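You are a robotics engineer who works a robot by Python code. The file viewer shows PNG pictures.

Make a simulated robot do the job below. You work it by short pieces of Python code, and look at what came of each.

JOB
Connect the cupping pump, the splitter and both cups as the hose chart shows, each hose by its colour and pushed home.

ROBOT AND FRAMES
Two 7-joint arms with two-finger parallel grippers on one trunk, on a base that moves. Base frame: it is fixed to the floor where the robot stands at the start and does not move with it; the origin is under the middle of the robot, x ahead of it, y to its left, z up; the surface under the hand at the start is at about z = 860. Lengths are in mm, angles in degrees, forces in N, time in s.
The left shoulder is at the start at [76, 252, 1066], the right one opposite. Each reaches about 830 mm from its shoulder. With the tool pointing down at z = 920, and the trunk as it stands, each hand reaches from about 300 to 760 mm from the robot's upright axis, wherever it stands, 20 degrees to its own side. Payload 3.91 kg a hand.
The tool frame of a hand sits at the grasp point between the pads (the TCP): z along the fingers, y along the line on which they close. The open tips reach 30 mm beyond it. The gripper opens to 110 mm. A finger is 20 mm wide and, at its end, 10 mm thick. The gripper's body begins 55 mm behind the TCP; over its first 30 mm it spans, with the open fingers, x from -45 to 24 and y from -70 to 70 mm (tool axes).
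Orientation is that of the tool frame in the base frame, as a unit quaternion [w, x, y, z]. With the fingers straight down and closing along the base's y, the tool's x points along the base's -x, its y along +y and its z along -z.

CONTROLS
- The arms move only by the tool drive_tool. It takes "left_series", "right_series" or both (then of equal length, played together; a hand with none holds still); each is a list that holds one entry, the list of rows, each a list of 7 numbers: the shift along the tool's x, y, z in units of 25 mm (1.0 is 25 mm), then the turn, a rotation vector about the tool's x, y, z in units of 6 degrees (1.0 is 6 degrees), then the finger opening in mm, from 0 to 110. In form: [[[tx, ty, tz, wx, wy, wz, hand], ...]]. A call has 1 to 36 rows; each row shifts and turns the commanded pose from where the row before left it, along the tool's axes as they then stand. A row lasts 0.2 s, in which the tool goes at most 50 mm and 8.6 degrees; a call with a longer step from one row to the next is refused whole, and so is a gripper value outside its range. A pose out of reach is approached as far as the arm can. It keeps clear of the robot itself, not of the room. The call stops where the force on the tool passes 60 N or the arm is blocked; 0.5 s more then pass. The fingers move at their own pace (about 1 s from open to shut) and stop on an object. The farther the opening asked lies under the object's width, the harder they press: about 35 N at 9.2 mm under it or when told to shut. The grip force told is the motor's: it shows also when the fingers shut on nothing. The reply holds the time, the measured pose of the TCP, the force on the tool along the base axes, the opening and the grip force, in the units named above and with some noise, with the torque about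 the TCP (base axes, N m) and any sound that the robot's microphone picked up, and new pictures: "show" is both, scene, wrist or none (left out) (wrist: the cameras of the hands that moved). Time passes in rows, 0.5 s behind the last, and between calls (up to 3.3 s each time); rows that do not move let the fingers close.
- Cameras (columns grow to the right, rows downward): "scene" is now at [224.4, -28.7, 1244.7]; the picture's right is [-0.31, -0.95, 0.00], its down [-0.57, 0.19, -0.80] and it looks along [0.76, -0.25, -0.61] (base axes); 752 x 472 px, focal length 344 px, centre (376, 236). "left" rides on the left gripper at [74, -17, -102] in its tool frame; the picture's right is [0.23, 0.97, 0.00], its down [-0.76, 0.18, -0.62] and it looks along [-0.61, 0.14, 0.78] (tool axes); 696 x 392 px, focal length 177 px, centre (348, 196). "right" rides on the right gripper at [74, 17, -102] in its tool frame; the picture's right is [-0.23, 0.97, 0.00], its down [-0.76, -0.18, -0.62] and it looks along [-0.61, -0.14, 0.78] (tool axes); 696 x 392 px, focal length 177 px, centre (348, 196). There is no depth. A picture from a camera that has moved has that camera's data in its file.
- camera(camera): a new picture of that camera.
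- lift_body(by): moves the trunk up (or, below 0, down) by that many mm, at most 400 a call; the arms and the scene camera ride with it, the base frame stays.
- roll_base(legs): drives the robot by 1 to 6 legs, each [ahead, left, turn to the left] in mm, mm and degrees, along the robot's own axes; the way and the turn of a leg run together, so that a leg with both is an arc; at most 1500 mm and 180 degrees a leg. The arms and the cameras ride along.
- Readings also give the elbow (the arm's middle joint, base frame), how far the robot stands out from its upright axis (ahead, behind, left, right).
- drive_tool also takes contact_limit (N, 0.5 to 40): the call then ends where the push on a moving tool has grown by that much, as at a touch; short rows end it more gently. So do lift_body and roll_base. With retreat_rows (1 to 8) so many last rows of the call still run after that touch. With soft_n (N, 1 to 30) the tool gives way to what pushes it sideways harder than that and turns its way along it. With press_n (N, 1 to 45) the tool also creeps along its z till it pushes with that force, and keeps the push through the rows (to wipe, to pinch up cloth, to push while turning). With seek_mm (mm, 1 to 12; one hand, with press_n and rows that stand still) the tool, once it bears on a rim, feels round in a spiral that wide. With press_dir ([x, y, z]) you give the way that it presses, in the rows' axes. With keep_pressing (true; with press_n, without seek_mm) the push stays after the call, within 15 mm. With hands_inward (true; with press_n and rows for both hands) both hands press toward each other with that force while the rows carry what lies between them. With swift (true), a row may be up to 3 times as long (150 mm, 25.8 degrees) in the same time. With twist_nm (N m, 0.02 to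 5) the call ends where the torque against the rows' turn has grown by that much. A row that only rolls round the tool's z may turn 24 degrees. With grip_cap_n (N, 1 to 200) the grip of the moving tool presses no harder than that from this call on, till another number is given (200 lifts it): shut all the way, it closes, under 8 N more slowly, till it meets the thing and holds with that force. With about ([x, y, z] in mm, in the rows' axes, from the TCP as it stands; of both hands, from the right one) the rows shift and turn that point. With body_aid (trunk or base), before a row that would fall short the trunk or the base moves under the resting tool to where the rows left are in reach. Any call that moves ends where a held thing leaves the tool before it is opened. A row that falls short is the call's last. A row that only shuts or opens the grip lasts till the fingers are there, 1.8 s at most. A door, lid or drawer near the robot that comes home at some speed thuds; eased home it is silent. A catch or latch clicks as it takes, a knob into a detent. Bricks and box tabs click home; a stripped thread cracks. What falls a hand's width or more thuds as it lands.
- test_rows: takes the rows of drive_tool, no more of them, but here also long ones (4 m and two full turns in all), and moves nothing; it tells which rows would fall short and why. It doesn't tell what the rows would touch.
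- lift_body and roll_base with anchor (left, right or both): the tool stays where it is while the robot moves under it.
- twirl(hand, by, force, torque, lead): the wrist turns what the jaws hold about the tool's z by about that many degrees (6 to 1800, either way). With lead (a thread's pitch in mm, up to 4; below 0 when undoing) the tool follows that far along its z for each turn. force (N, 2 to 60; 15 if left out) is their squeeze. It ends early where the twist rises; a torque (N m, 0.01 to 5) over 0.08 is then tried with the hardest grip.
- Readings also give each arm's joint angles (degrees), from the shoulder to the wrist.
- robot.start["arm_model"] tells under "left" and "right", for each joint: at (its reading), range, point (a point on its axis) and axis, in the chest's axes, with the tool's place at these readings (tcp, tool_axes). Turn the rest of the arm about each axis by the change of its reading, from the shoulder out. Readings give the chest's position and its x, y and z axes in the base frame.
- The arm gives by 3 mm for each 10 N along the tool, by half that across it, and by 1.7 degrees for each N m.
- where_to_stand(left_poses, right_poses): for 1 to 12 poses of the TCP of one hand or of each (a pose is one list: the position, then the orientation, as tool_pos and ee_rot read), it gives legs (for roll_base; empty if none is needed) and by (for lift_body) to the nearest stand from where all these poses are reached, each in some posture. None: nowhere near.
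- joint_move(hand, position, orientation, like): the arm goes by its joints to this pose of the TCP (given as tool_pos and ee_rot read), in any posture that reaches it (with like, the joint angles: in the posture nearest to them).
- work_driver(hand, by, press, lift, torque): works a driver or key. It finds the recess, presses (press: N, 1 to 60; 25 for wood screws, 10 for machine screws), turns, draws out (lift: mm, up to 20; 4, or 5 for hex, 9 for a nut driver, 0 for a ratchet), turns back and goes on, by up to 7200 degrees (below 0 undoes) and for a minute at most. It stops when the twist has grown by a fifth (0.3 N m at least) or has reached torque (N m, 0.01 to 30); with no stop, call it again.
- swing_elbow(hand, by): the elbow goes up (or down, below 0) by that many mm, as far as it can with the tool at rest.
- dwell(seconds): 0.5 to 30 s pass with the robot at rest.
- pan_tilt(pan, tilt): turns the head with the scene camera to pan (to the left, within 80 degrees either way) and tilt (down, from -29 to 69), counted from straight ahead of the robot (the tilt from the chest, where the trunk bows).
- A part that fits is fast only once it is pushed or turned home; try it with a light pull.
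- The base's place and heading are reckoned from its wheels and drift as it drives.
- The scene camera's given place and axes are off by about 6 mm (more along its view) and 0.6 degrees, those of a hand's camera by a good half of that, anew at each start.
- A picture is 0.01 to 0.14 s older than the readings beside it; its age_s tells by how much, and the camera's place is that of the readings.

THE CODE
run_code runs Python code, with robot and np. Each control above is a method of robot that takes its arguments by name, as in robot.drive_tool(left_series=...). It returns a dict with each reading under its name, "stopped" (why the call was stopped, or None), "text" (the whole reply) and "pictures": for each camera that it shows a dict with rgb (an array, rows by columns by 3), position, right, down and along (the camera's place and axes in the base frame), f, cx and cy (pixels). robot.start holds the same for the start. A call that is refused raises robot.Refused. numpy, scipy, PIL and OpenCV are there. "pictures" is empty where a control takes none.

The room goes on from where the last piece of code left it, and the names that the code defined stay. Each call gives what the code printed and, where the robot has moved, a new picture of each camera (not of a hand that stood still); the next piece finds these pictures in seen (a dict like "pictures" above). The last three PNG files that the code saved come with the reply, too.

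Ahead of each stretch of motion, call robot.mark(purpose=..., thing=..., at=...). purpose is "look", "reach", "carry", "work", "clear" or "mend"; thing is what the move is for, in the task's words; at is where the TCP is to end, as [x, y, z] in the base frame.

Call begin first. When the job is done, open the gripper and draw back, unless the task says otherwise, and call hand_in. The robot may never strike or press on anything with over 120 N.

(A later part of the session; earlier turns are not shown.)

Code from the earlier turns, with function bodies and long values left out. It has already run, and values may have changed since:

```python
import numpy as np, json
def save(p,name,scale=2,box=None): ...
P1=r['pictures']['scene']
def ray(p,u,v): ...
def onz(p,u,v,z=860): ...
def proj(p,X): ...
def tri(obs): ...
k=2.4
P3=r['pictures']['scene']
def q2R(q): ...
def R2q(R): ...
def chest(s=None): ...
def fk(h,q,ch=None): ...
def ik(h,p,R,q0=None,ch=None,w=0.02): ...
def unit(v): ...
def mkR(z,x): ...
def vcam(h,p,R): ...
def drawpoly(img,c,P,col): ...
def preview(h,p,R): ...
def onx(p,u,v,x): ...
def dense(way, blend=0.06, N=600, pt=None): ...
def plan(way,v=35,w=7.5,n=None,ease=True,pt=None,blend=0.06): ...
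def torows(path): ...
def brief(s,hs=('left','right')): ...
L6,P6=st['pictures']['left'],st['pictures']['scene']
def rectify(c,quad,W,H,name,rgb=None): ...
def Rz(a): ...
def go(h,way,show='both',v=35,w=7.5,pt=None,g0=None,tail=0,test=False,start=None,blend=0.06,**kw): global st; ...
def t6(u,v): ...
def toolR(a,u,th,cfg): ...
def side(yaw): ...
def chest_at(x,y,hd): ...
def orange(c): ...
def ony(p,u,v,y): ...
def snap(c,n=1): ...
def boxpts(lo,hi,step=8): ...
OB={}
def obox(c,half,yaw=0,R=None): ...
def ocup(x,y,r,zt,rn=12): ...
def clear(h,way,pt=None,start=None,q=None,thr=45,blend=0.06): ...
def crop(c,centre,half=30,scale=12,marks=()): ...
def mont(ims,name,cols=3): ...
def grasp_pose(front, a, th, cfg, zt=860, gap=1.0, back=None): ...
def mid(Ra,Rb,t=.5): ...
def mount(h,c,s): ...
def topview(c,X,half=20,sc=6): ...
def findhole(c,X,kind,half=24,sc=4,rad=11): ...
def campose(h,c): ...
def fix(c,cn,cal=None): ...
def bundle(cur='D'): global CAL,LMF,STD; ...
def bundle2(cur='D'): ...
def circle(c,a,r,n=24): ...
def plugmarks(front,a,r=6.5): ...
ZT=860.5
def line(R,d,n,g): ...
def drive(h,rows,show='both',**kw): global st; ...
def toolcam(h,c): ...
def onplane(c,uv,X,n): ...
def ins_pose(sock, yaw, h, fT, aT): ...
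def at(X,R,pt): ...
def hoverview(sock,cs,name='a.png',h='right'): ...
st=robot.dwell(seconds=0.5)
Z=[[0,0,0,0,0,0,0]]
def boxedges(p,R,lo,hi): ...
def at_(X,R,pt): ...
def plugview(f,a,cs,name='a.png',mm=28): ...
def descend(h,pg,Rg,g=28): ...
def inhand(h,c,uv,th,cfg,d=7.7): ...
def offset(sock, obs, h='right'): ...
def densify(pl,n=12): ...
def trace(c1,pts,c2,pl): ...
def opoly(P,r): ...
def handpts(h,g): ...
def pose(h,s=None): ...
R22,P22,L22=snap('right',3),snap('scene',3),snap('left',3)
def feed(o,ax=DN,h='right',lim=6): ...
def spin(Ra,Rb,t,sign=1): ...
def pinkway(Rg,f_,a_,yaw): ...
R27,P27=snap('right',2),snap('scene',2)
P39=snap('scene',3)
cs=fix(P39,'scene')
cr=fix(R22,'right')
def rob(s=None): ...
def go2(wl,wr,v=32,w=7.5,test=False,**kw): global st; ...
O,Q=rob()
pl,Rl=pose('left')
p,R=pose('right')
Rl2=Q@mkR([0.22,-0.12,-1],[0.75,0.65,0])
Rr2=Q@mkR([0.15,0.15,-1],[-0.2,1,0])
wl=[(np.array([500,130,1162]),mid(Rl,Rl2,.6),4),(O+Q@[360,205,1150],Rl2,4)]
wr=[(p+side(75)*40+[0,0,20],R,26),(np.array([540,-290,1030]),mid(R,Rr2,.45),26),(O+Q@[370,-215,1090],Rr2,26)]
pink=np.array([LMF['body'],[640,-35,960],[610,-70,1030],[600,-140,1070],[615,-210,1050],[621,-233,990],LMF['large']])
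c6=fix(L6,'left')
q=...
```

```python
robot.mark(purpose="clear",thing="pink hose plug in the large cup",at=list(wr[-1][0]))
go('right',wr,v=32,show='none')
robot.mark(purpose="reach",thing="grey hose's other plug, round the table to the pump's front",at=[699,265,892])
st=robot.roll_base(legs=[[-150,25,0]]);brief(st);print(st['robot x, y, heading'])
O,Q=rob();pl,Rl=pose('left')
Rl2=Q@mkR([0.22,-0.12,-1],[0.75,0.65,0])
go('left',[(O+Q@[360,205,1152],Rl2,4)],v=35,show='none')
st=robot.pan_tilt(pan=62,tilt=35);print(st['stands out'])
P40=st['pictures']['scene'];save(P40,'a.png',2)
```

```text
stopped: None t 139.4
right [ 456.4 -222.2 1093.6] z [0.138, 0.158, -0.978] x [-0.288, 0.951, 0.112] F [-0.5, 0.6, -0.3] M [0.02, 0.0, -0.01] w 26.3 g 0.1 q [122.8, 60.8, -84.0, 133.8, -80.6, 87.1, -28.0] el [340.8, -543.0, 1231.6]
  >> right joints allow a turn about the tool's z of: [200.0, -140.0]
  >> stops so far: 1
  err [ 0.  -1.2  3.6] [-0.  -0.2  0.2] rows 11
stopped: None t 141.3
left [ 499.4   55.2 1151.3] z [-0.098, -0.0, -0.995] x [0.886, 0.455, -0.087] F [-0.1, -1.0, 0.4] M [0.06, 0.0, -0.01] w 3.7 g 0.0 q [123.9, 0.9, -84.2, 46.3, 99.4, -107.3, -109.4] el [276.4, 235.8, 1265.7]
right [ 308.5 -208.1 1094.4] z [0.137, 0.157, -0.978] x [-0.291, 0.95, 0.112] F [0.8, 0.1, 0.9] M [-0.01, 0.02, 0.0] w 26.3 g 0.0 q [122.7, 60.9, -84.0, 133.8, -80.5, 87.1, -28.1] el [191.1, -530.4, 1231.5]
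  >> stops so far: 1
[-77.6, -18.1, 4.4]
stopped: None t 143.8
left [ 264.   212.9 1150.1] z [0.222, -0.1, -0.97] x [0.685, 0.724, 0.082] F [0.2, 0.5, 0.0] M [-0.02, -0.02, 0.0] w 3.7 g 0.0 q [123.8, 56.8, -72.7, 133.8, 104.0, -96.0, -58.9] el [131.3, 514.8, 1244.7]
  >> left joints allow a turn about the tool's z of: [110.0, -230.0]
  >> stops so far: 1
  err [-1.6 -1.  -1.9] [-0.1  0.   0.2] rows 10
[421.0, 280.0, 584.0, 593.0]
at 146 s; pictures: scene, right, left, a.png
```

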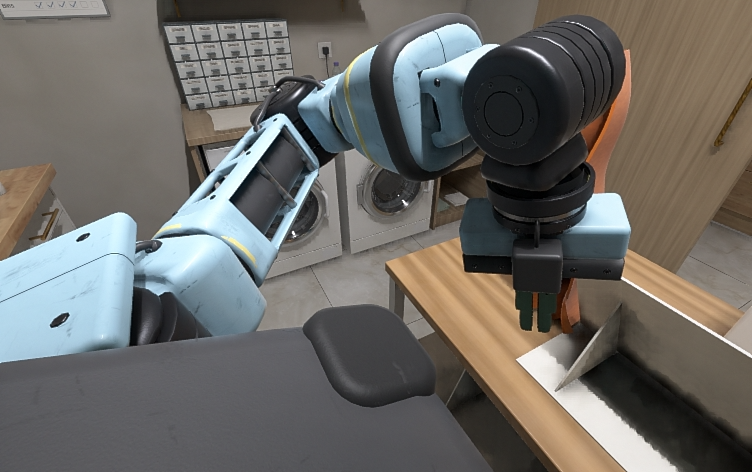

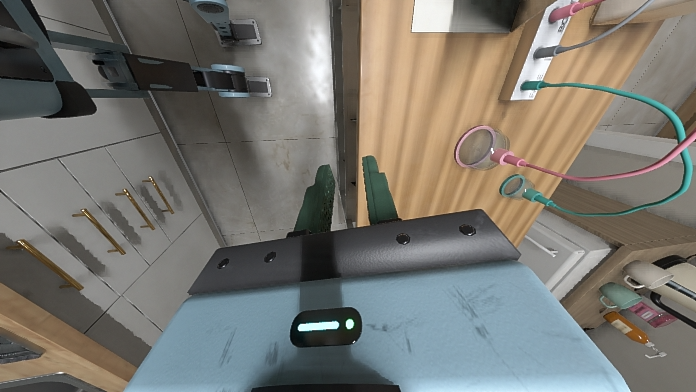

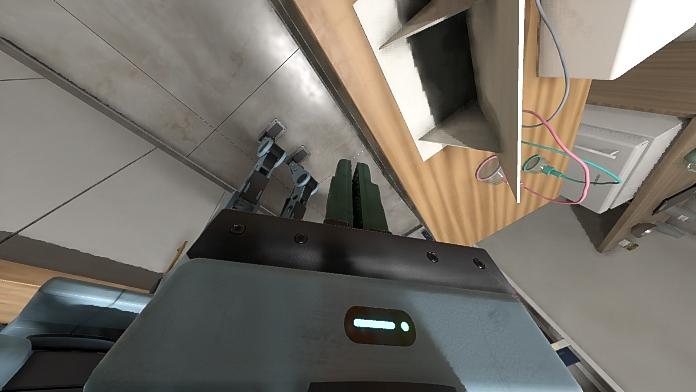

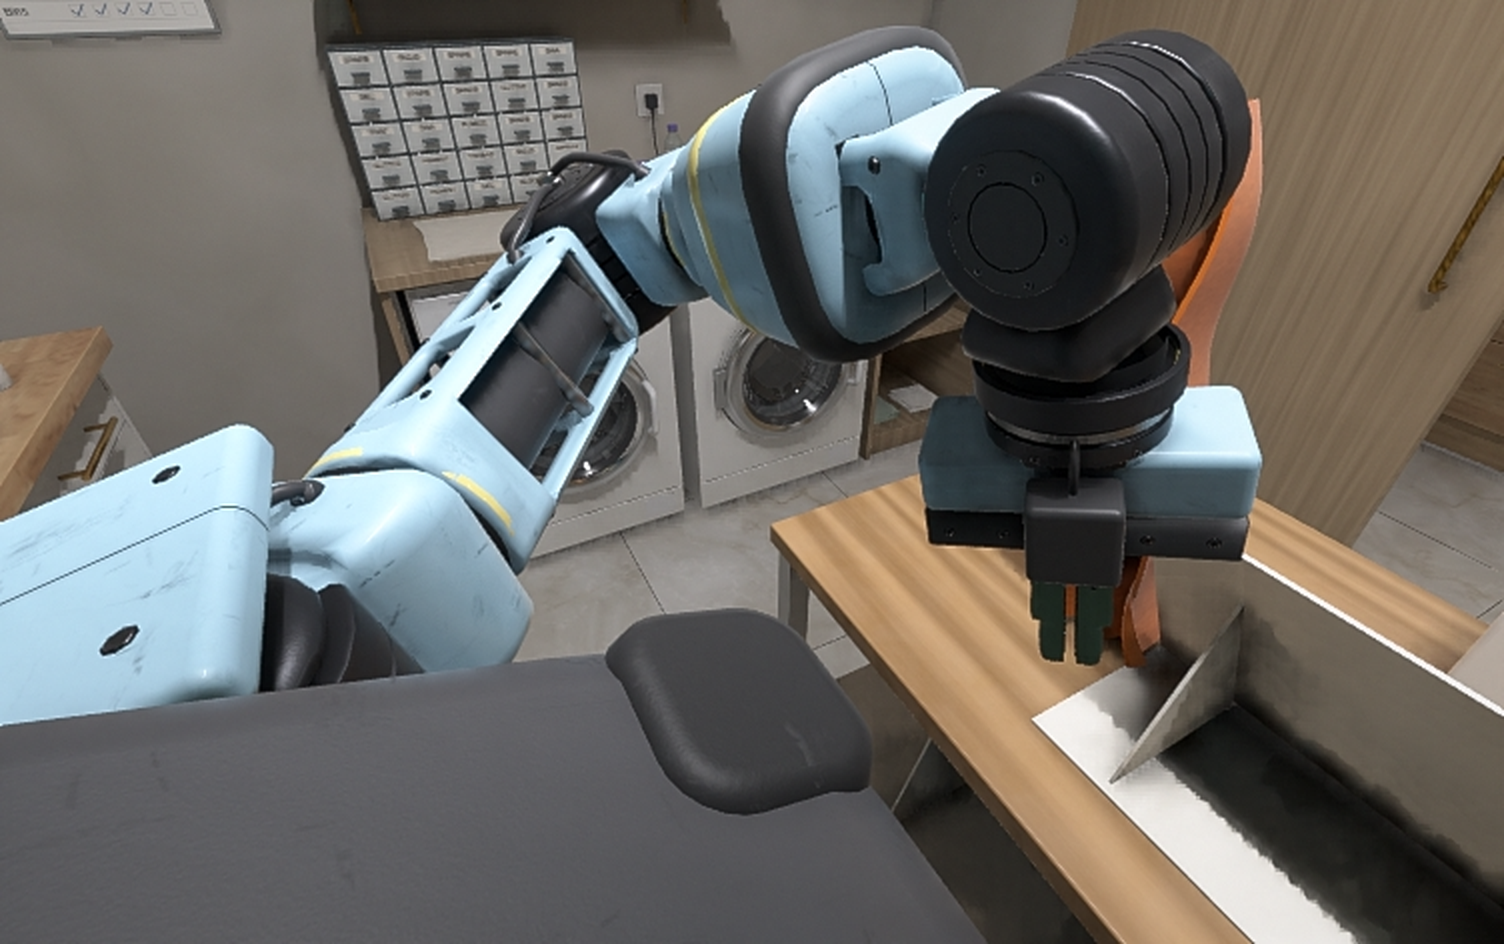

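```python
c=fix(P40,'scene');c1=fix(P1,'scene')
print('washer foot',[onz(c,u/2,v/2,0) for u,v in ((530,560),(684,512),(860,460))])
print('counter front',[onz(c,u/2,v/2,905) for u,v in ((375,283),(480,262))],'back counter',[onz(c,u/2,v/2,905) for u,v in ((103,328),(0,490))])
print('table corner',onz(c,770/2,524/2,ZT),'far edge',onz(c,1260/2,500/2,ZT),onz(c,1485/2,620/2,ZT))
print('vase top',tri([(c,629,50),(c1,352,29)]),'handle',tri([(c,719,146),(fix(P3,'scene'),566/k,226/k)]))
def segd(P,a,b):
    a,b=np.array(a,float),np.array(b,float);t=np.clip((P-a)@(b-a)/((b-a)@(b-a)),0,1);return np.linalg.norm(P-a-t[:,None]*(b-a),axis=1)
def polyd(P,V): return np.min([segd(P,a,b) for a,b in zip(V[:-1],V[1:])],0)
LOW=dict(table=[(385,-690),(315,635),(880,665),(950,-660)],back=[(-400,-1500),(-520,1400),(-1100,1400)],wash=[(100,2200),(130,1630),(1700,1700)],door=[(1680,1500),(1720,620),(1850,620)],counter=[(1850,-575),(1450,-600),(1500,-1900)],bucket=[(-450,1700),(-280,1750)])
HIGH=dict(vase=[(480,340),(560,620),(720,620),(760,450),(620,300),(480,340)],chart=[(475,-55),(452,302)],door=LOW['door'],hoses=[(560,-130),(780,-330)])
def simlegs(legs):
    O,Q=rob();A=[];rad=[]
    for h in ('left','right'):
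        p_,R_h,J=fk(h,st[h+'_joint angles'])
        for X,r_ in ((J[3],70),(J[4],65),((J[4]+J[5])/2,70),(J[5],65),(p_+R_h@[85,0,-105],35),(p_+R_h@[0,0,-80],65),(p_+R_h@[0,0,30],30)): A.append((Q.T@(X-O))[:2]);rad.append(r_)
    A=np.array(A);rad=np.array(rad);x,y,hd=st['robot x, y, heading'];out={}
    for a,l,t in legs:
        for i in range(100):
            d=Rz(hd+t/200)[:2,:2]@[a/100,l/100];x+=d[0];y+=d[1];hd+=t/100
            for n,V in LOW.items(): out['axis-'+n]=min(out.get('axis-'+n,9e9),polyd(np.array([[x,y]]),V)[0])
            W=A@Rz(hd)[:2,:2].T+[x,y]
            for n,V in HIGH.items(): out['arms-'+n]=min(out.get('arms-'+n,9e9),(polyd(W,V)-rad).min())
        print('  ->',round(x),round(y),round(hd,1))
    print({a:round(b) for a,b in out.items()})
simlegs([[10,480,0],[0,1100,-90],[0,1080,-90],[0,350,0]])
```

```text
washer foot [array([  31. , 1715.1,    0. ]), array([ 521.2, 1742.6,    0. ]), array([1189. , 1764.9,    0. ])]
counter front [array([-116.7, 1592.6,  905. ]), array([  88.3, 1636. ,  905. ])] back counter [array([-551.1, 1551.8,  905. ]), array([-517.3, 1020.2,  905. ])]
table corner [309.4 637.9 860.5] far edge [879.4 431.9 860.5] [897.5 209.3 860.5]
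vase top (array([ 578.2,  416.8, 1318. ]), [2.7, 2.7]) handle (array([1774.6,  712.6,  889.6]), [6.3, 6.3])
  -> -105 461 4.4
  -> 540 1213 -85.6
  -> 1278 581 -175.6
  -> 1305 232 -175.6
{'axis-table': 369, 'axis-back': 376, 'axis-wash': 434, 'axis-door': 444, 'axis-counter': 844, 'axis-bucket': 812, 'arms-vase': 105, 'arms-chart': 119, 'arms-door': 385, 'arms-hoses': 204}
at 146 s; pictures: none, as the robot has not moved
```

```python
st=robot.pan_tilt(pan=12,tilt=35)
st=robot.roll_base(legs=[[15,480,0],[0,1090,-90]])
brief(st);print(st['robot x, y, heading'])
P41=snap('scene',2);save(P41,'a.png',2.4)
```

```text
stopped: None t 161.0
left [ 761.5  825.5 1150.1] z [-0.102, -0.218, -0.971] x [0.71, -0.699, 0.082] F [0.4, 0.7, 0.3] M [0.01, 0.0, -0.03] w 3.7 g 0.0 q [123.8, 56.8, -72.7, 133.7, 104.1, -96.1, -59.0] el [1060.3, 950.6, 1244.8]
right [ 340.   789.7 1094.1] z [0.155, -0.141, -0.978] x [0.955, 0.273, 0.112] F [-0.2, 0.1, -0.3] M [0.0, 0.01, 0.0] w 26.3 g 0.0 q [122.7, 60.9, -84.0, 133.8, -80.5, 87.0, -28.1] el [21.5, 911.6, 1230.8]
  >> stops so far: 1
  >> cut short: leg 2
[535.9, 1171.9, -87.2]
at 161 s; pictures: scene, right, left, a.png
```

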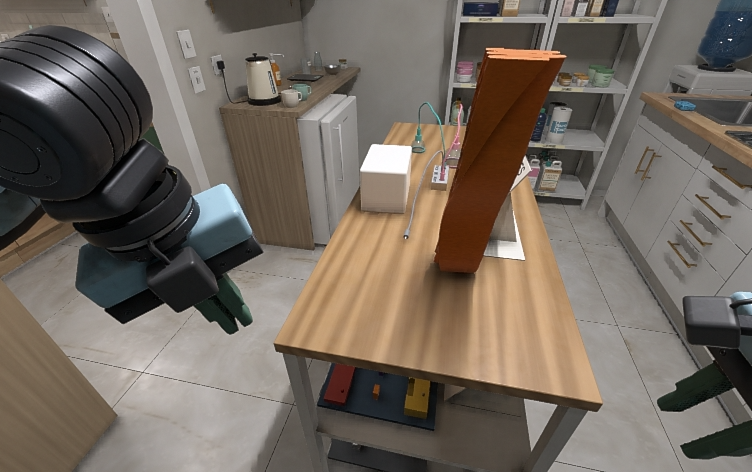

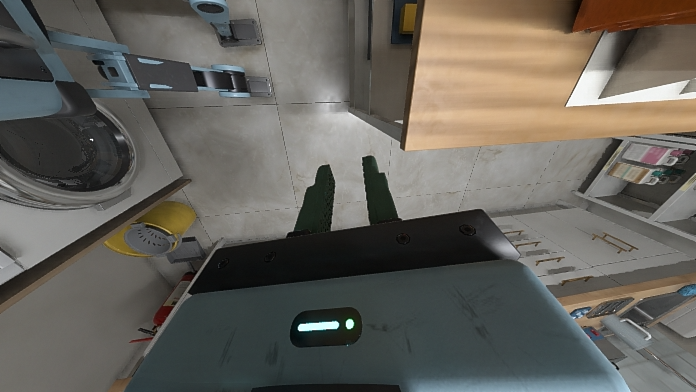

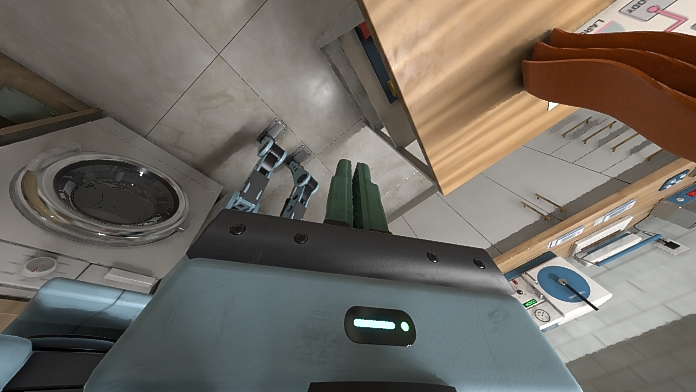

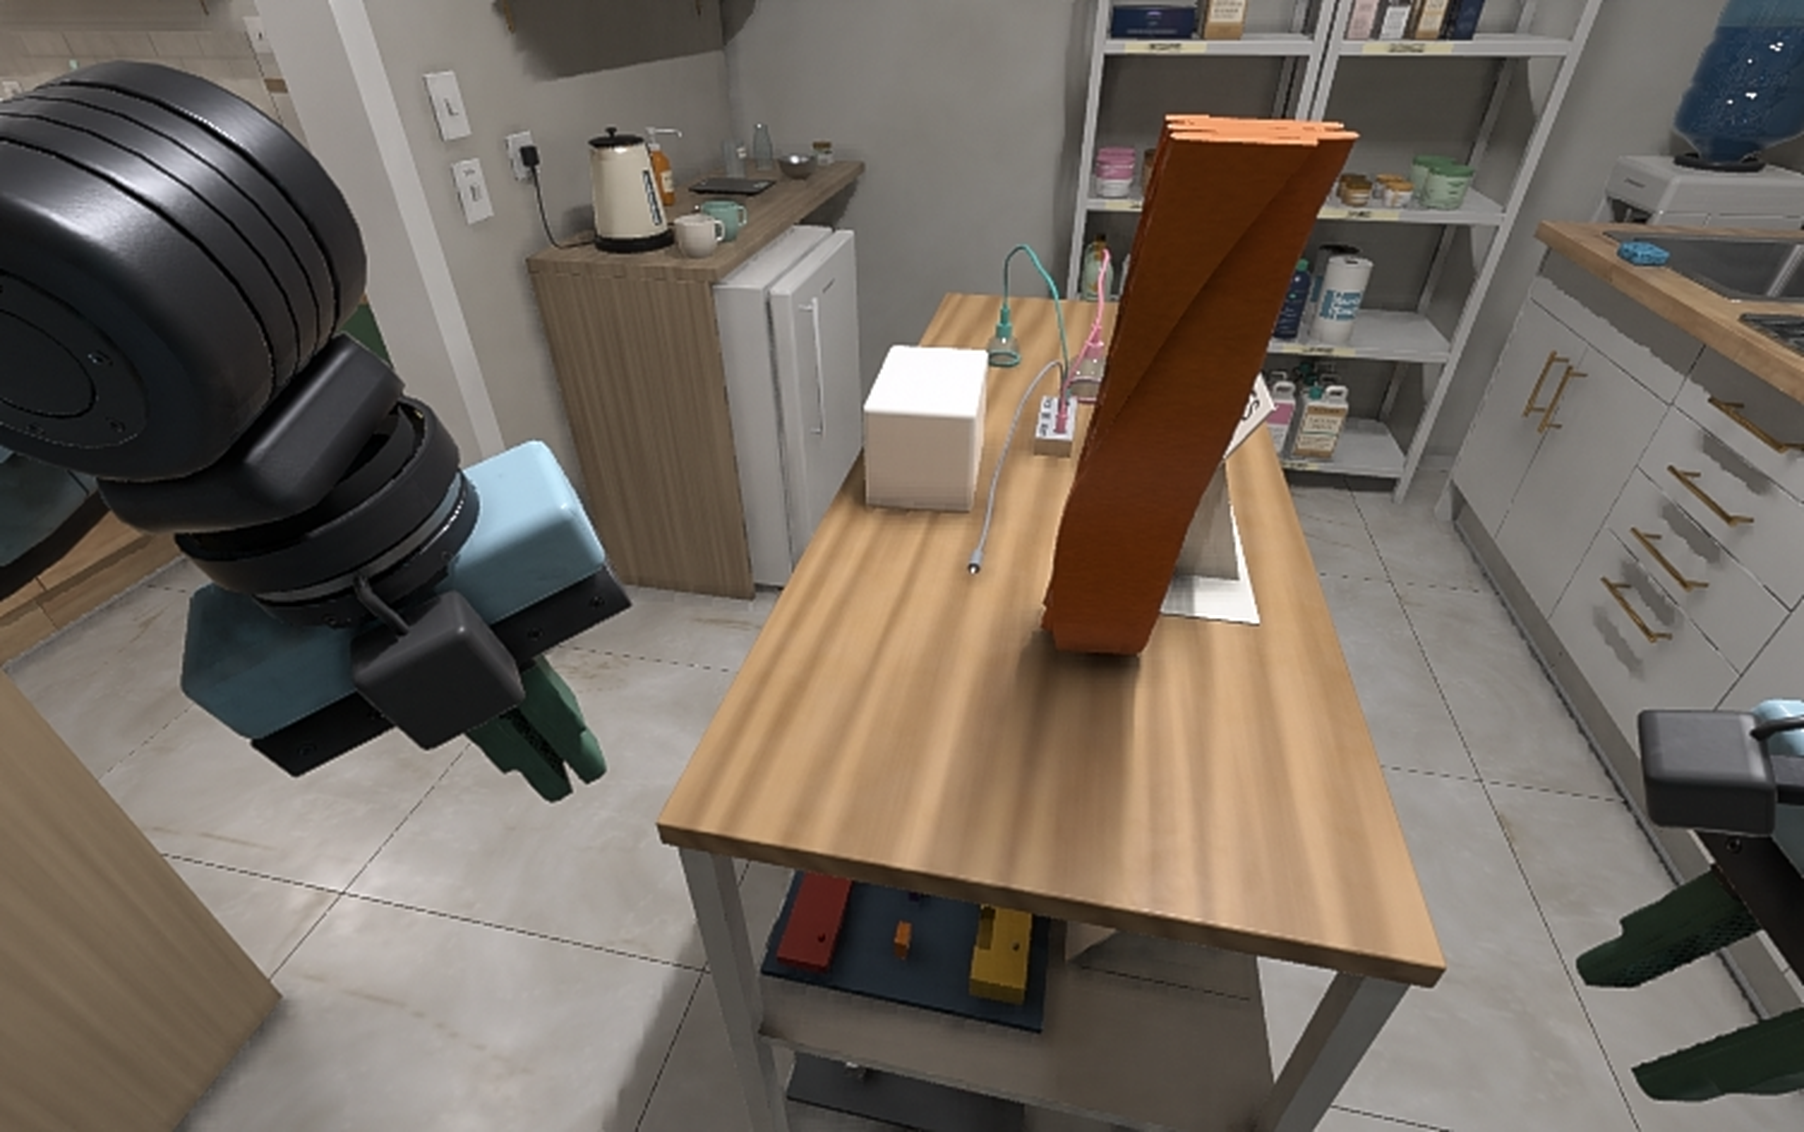

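```python
c=fix(P41,'scene')
for n,(u,v) in dict(cornerN=(1446,968),cornerF=(657,824),pumpRL=(971,511),pumpFL=(866,505),GL=(974,568),plate=(1259,623),vase1=(1055,652),vase2=(1140,655),vase3=(1042,630),farR=(945,293)).items(): print(n,onz(c,u/k,v/k,ZT if n!='GL' else 867))
print('door',onz(c,281/k,995/k,0),onz(c,180/k,1130/k,0),'counter',onz(c,752/k,598/k,0))
print([ony(c,u/k,v/k,420) for u,v in ((1166,118),(1358,135),(1060,520),(1042,610))])
simlegs([[0,1060,-88],[10,330,0]])
```

```text
cornerN [304.2 633.  860.5]
cornerF [856.8 664.9 860.5]
pumpRL [715.7 153.5 860.5]
pumpFL [843.7 172.2 860.5]
GL [687.  279.2 867. ]
plate [394.7 291.2 860.5]
vase1 [586.1 387.1 860.5]
vase2 [507.4 370.8 860.5]
vase3 [602.5 357.4 860.5]
farR [ 940.4 -681.   860.5]
door [1777.6  590.4    0. ] [1750.5  791.1    0. ] counter [1457.7 -632.     0. ]
[array([ 560.6,  420. , 1318.1]), array([ 452.7,  420. , 1311.9]), array([ 594.6,  420. , 1028.3]), array([600.8, 420. , 933.9])]
  -> 1257 540 -175.2
  -> 1275 211 -175.2
{'axis-table': 330, 'axis-back': 1056, 'axis-wash': 476, 'axis-door': 468, 'axis-counter': 829, 'axis-bucket': 1008, 'arms-vase': 69, 'arms-chart': 389, 'arms-door': 406, 'arms-hoses': 197}
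at 161 s; pictures: none, as the robot has not moved
```

```python
simlegs([[0,1070,-90],[45,500,0]])
st=robot.roll_base(legs=[[0,1070,-90],[45,500,0]])
brief(st);print(st['robot x, y, heading'])
P42=snap('scene',2);save(P42,'a.png',2.4)
```

```text
-> 1250 525 -177.2
  -> 1229 23 -177.2
{'axis-table': 315, 'axis-back': 1056, 'axis-wash': 476, 'axis-door': 477, 'axis-counter': 661, 'axis-bucket': 1008, 'arms-vase': 42, 'arms-chart': 336, 'arms-door': 412, 'arms-hoses': 52}
stopped: None t 175.0
left [ 823.4 -173.5 1150.3] z [-0.213, 0.112, -0.971] x [-0.73, -0.678, 0.082] F [0.7, 0.3, 0.1] M [-0.04, -0.03, 0.03] w 3.7 g 0.1 q [123.8, 56.8, -72.7, 133.7, 104.1, -96.1, -59.0] el [936.1, -481.0, 1244.6]
right [ 806.5  248.8 1094.2] z [-0.146, -0.15, -0.978] x [0.23, -0.966, 0.114] F [0.7, 0.3, 0.3] M [-0.02, 0.01, 0.0] w 26.3 g 0.0 q [122.7, 60.9, -84.0, 133.8, -80.5, 87.0, -28.1] el [938.8, 561.9, 1232.1]
  >> stops so far: 1
  >> cut short: leg 1
[1176.1, 39.5, -179.4]
at 175 s; pictures: scene, right, left, a.png
```

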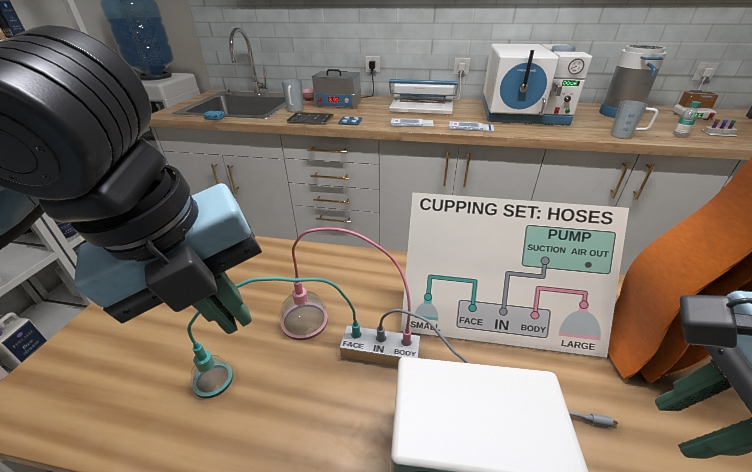

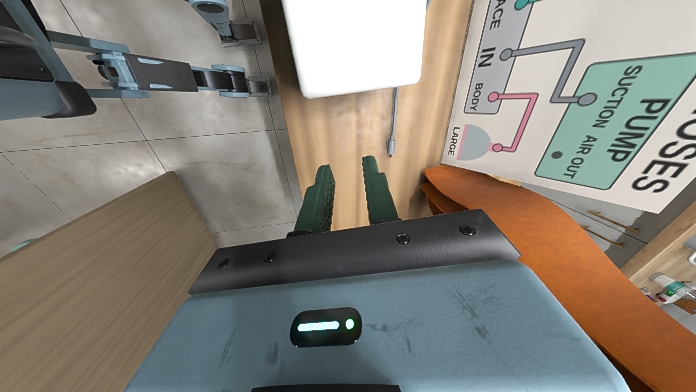

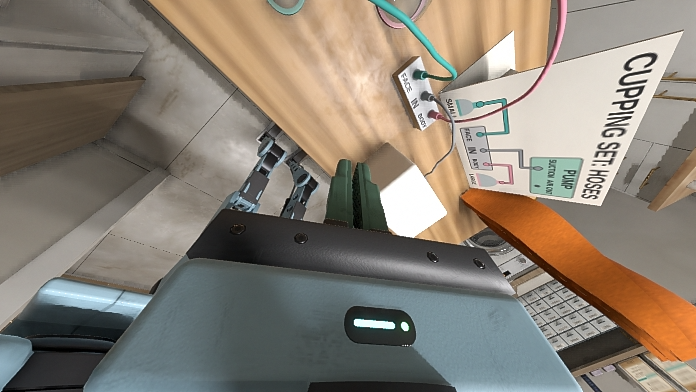

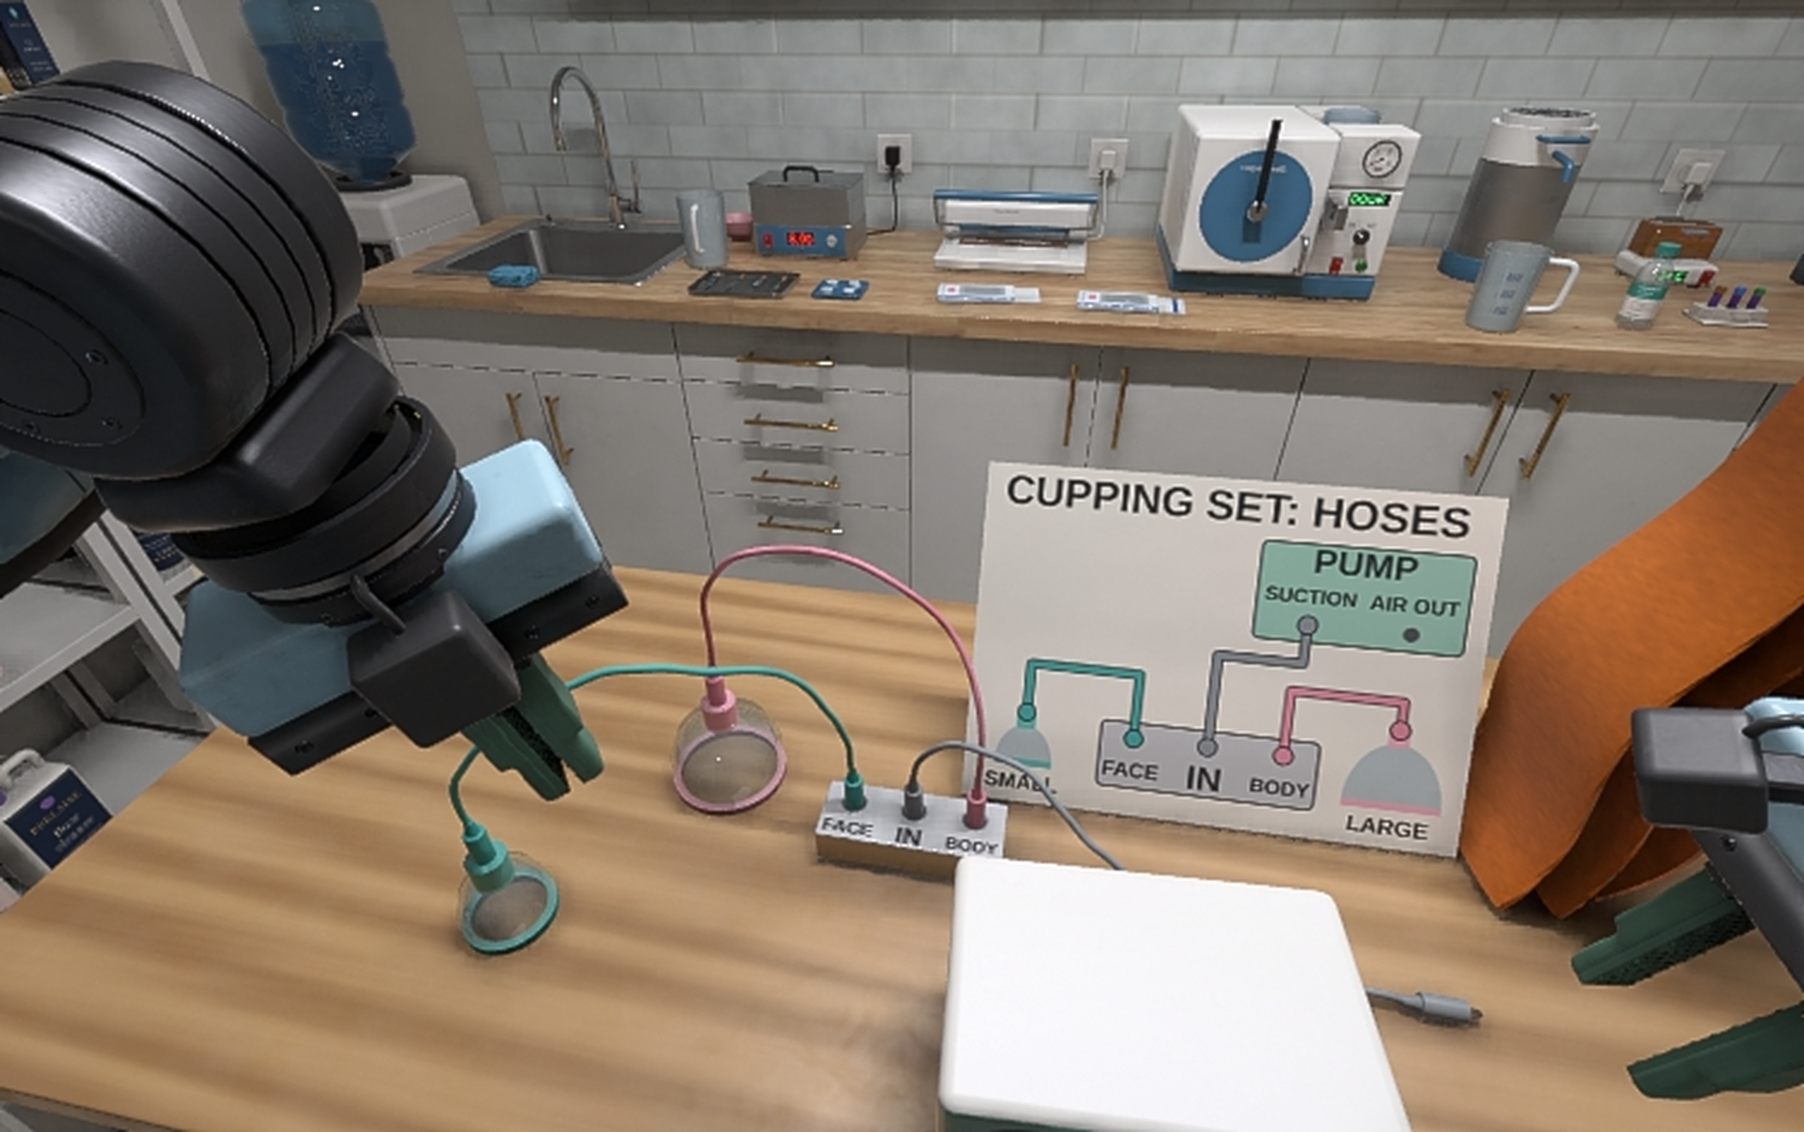

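```python
import inspect
robot.mark(purpose='look',thing='cupping pump ports',at=[807,249,1094])
st=robot.pan_tilt(pan=-15,tilt=47)
print(st['text'])
P43=snap('scene',6);save(P43,'a.png',2)
print({k:np.round(P43[k],3) for k in('position','right','down','along')})
```

```text
t: 176.3
left_tool_pos: [823.7, -174.4, 1150.2]
left_ee_rot: [-0.08, -0.358, 0.926, 0.091]
left_wrist_force: [-0.5, 0.0, 0.3]
left_moment: [0.02, 0.01, -0.02]
left_gripper_width: 3.7
left_grip_force: 0.0
left_joint angles: [123.8, 56.8, -72.7, 133.7, 104.1, -96.1, -59.0]
left_elbow: [938.7, -481.9, 1245.2]
right_tool_pos: [807.2, 248.5, 1094.3]
right_ee_rot: [0.106, 0.777, -0.62, -0.011]
right_wrist_force: [0.3, 0.0, -1.6]
right_moment: [0.0, -0.01, 0.03]
right_gripper_width: 26.3
right_grip_force: 0.1
right_joint angles: [122.7, 60.9, -84.0, 133.8, -80.5, 87.0, -28.1]
right_elbow: [938.8, 561.9, 1232.1]
trunk travel left (down, up): [-448.0, 66.0]
robot x, y, heading: [1176.2, 39.3, -179.4]
stands out: [421.0, 280.0, 585.0, 593.0]
chest position: [1149.2, 36.0, 1197.0]
chest axes: [[-0.9339, -0.0104, -0.3573], [0.0112, -0.9999, 0.0], [-0.3572, -0.004, 0.934]]
head pan, tilt: [-15.0, 46.9]
stops so far: 1
{'position': array([1012. ,   56.3, 1363.5]), 'right': array([0.2, 1. , 0. ]), 'down': array([ 0.7, -0.2, -0.7]), 'along': array([-0.7,  0.2, -0.7])}
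at 176 s; pictures: scene, a.png
```

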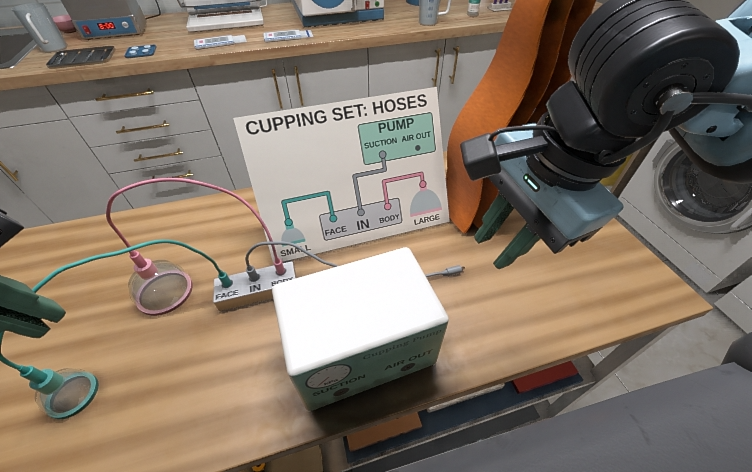

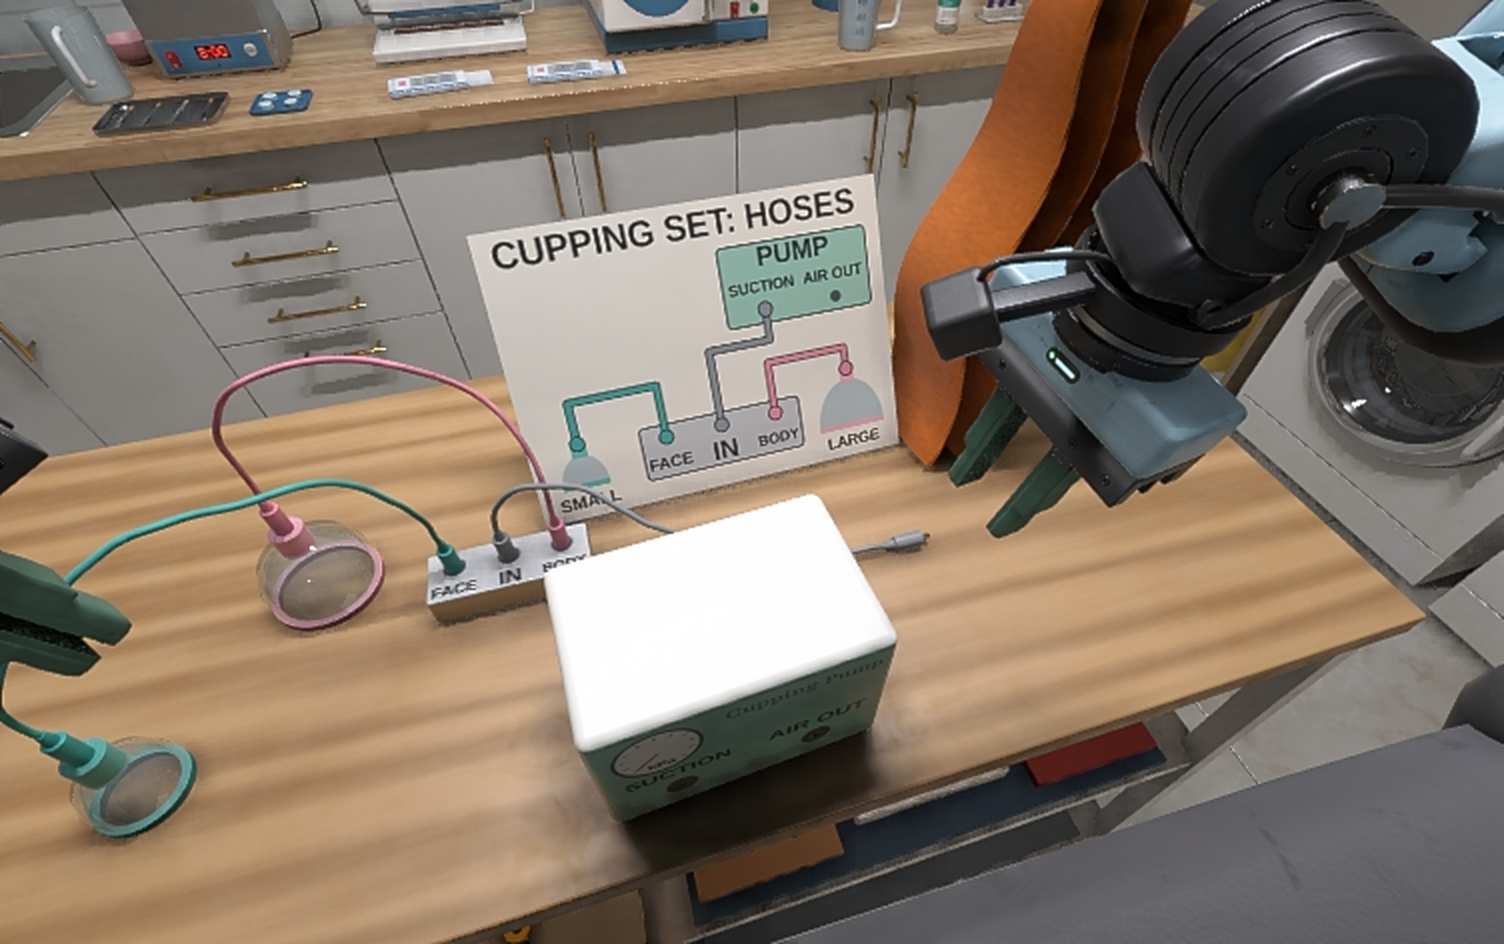

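```python
P43=snap('scene',12);S=fix(P43,'scene')
im=np.clip((P43['rgb']/255.)**.6*255,0,255).astype(np.uint8)
Pb=dict(S);Pb['rgb']=im
mont([crop(Pb,(365,340),100,5),crop(Pb,(340,390),40,12),crop(Pb,(410,360),40,12),crop(S,(450,272),25,20)],'a.png',2)
R43=snap('right',6);L43=snap('left',6);save(R43,'b.png',2);save(L43,'c.png',2)
```

```text
at 176 s; pictures: a.png, b.png, c.png
```

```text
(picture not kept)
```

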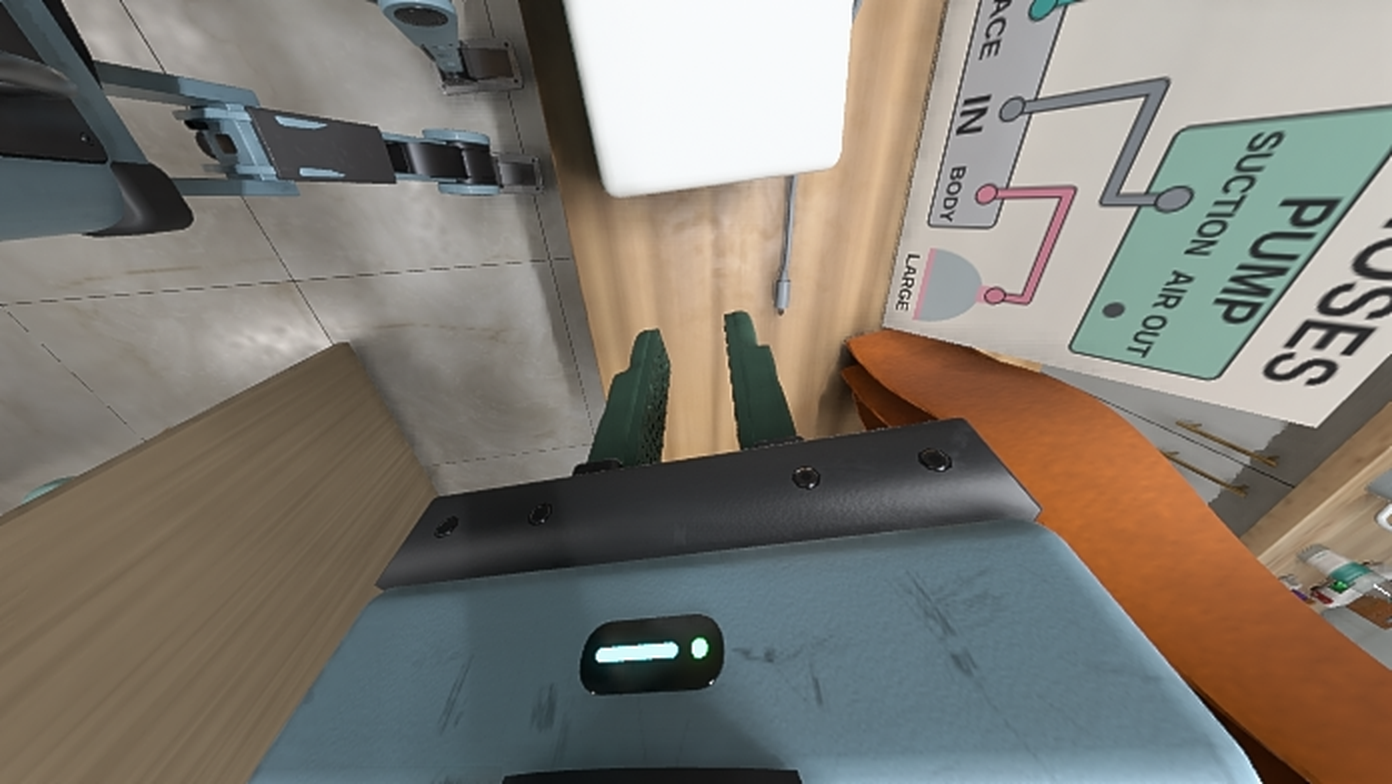

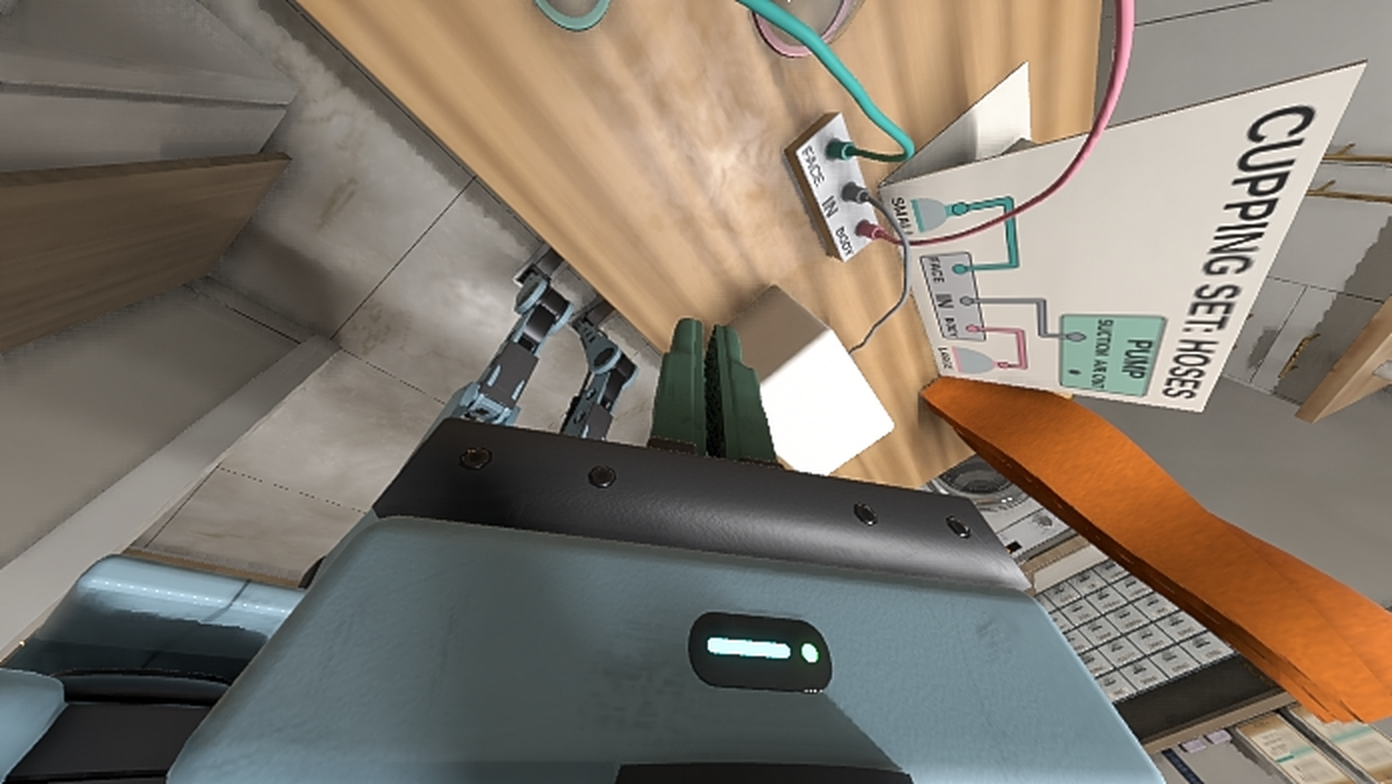

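```python
Rr=fix(R43,'right');Ll=fix(L43,'left')
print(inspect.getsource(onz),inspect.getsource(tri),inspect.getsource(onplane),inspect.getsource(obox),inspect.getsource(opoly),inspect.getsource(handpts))
print(list(OB.keys()))
for n,u in dict(bl=(312,411),bm=(350,396.3),bm2=(372,389),br=(433,365.3)).items(): print(n,onz(S,u,ZT))
print('GL front',onz(S,(461.2,268.5),867),'rear',onz(S,(447.5,271.3),867), onz(Rr,(391,153.5),867),tri([(S,(461.2,268.5)),(Rr,(391,153.5))]) if 1 else 0)
print('IN',onz(S,(254,278),887),'chart R',onz(S,(449,222.5),ZT),onz(Rr,(441.5,164),ZT))
print('edge',onz(S,(365,428.5),ZT),onz(S,(460,392.5),ZT),onz(S,(711,310),ZT))
```

```text
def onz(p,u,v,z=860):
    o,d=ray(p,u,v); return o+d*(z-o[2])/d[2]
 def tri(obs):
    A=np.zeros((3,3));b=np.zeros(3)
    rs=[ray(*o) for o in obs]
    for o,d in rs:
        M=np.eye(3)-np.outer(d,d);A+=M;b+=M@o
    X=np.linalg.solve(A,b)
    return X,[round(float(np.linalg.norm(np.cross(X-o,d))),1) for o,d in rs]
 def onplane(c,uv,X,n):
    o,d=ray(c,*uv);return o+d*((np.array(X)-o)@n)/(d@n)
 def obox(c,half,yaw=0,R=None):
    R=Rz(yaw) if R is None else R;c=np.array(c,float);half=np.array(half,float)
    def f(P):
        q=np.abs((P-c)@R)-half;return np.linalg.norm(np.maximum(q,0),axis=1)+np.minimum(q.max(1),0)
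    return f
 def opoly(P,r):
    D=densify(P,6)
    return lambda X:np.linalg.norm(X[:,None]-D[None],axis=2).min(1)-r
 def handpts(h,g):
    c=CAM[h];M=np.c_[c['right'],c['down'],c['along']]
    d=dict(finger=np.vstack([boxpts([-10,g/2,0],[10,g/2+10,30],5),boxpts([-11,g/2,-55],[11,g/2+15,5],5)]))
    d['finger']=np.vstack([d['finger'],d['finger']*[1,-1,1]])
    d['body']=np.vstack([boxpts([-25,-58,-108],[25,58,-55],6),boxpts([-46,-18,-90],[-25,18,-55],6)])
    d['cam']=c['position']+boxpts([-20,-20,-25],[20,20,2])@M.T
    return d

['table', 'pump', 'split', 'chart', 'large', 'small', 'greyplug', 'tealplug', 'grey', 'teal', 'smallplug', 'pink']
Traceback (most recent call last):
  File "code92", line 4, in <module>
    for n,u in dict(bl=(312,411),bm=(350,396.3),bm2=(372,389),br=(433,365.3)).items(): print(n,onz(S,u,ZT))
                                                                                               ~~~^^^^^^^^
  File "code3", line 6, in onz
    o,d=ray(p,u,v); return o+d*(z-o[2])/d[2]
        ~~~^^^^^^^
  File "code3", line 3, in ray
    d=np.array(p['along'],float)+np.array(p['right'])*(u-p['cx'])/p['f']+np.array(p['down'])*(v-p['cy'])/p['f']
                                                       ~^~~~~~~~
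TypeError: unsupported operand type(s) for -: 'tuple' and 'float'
at 176 s; pictures: none, as the robot has not moved
```

```python
for n,u in dict(bl=(312,411),bm=(350,397),bm2=(372,388.5),br=(433,365.3)).items(): print(n,onz(S,*u,ZT))
print('GL front',onz(S,461.2,268.5,867),'rear',onz(S,447.5,271.3,867), onz(Rr,391,153.5,867),tri([(S,461.2,268.5),(Rr,391,153.5)]))
print('IN',onz(S,254,278,887),'chart R',onz(S,449,222.5,ZT),onz(Rr,441.5,164,ZT))
print('edge',onz(S,365,428.5,ZT),onz(S,460,392.5,ZT),onz(S,711,310,ZT))
print('chart top',tri([(S,234,118.5),(Ll,683,31)]),tri([(S,437,87),(Rr,658,213),(Ll,601,205.5)]),'chart L',onz(Ll,440,92.5,ZT))
mont([crop(Rr,(391,148),25,12),crop(Rr,(360,60),75,4),crop(Ll,(410,185),60,5),crop(S,(255,275),50,6)],'a.png',2)
```

```text
bl [854.7  -0.1 860.5]
bm [849.9  54.  860.5]
bm2 [846.5  86.7 860.5]
br [836.9 182.7 860.5]
GL front [684.6 294.3 867. ] rear [684.2 267.8 867. ] [684.3 294.6 867. ] (array([683.7, 295. , 865.6]), [0.0, 0.0])
IN [626.2 -67.4 887. ] chart R [562.9 322.1 860.5] [560.1 327.9 860.5]
edge [893.9  65.4 860.5] [883.  205.7 860.5] [865.7 662.  860.5]
chart top (array([ 459.7,  -42.6, 1092.9]), [1.0, 1.0]) (array([ 441.1,  313.3, 1092. ]), [0.7, 0.2, 0.5]) chart L [579.1 -33.9 860.5]
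at 176 s; pictures: a.png
```

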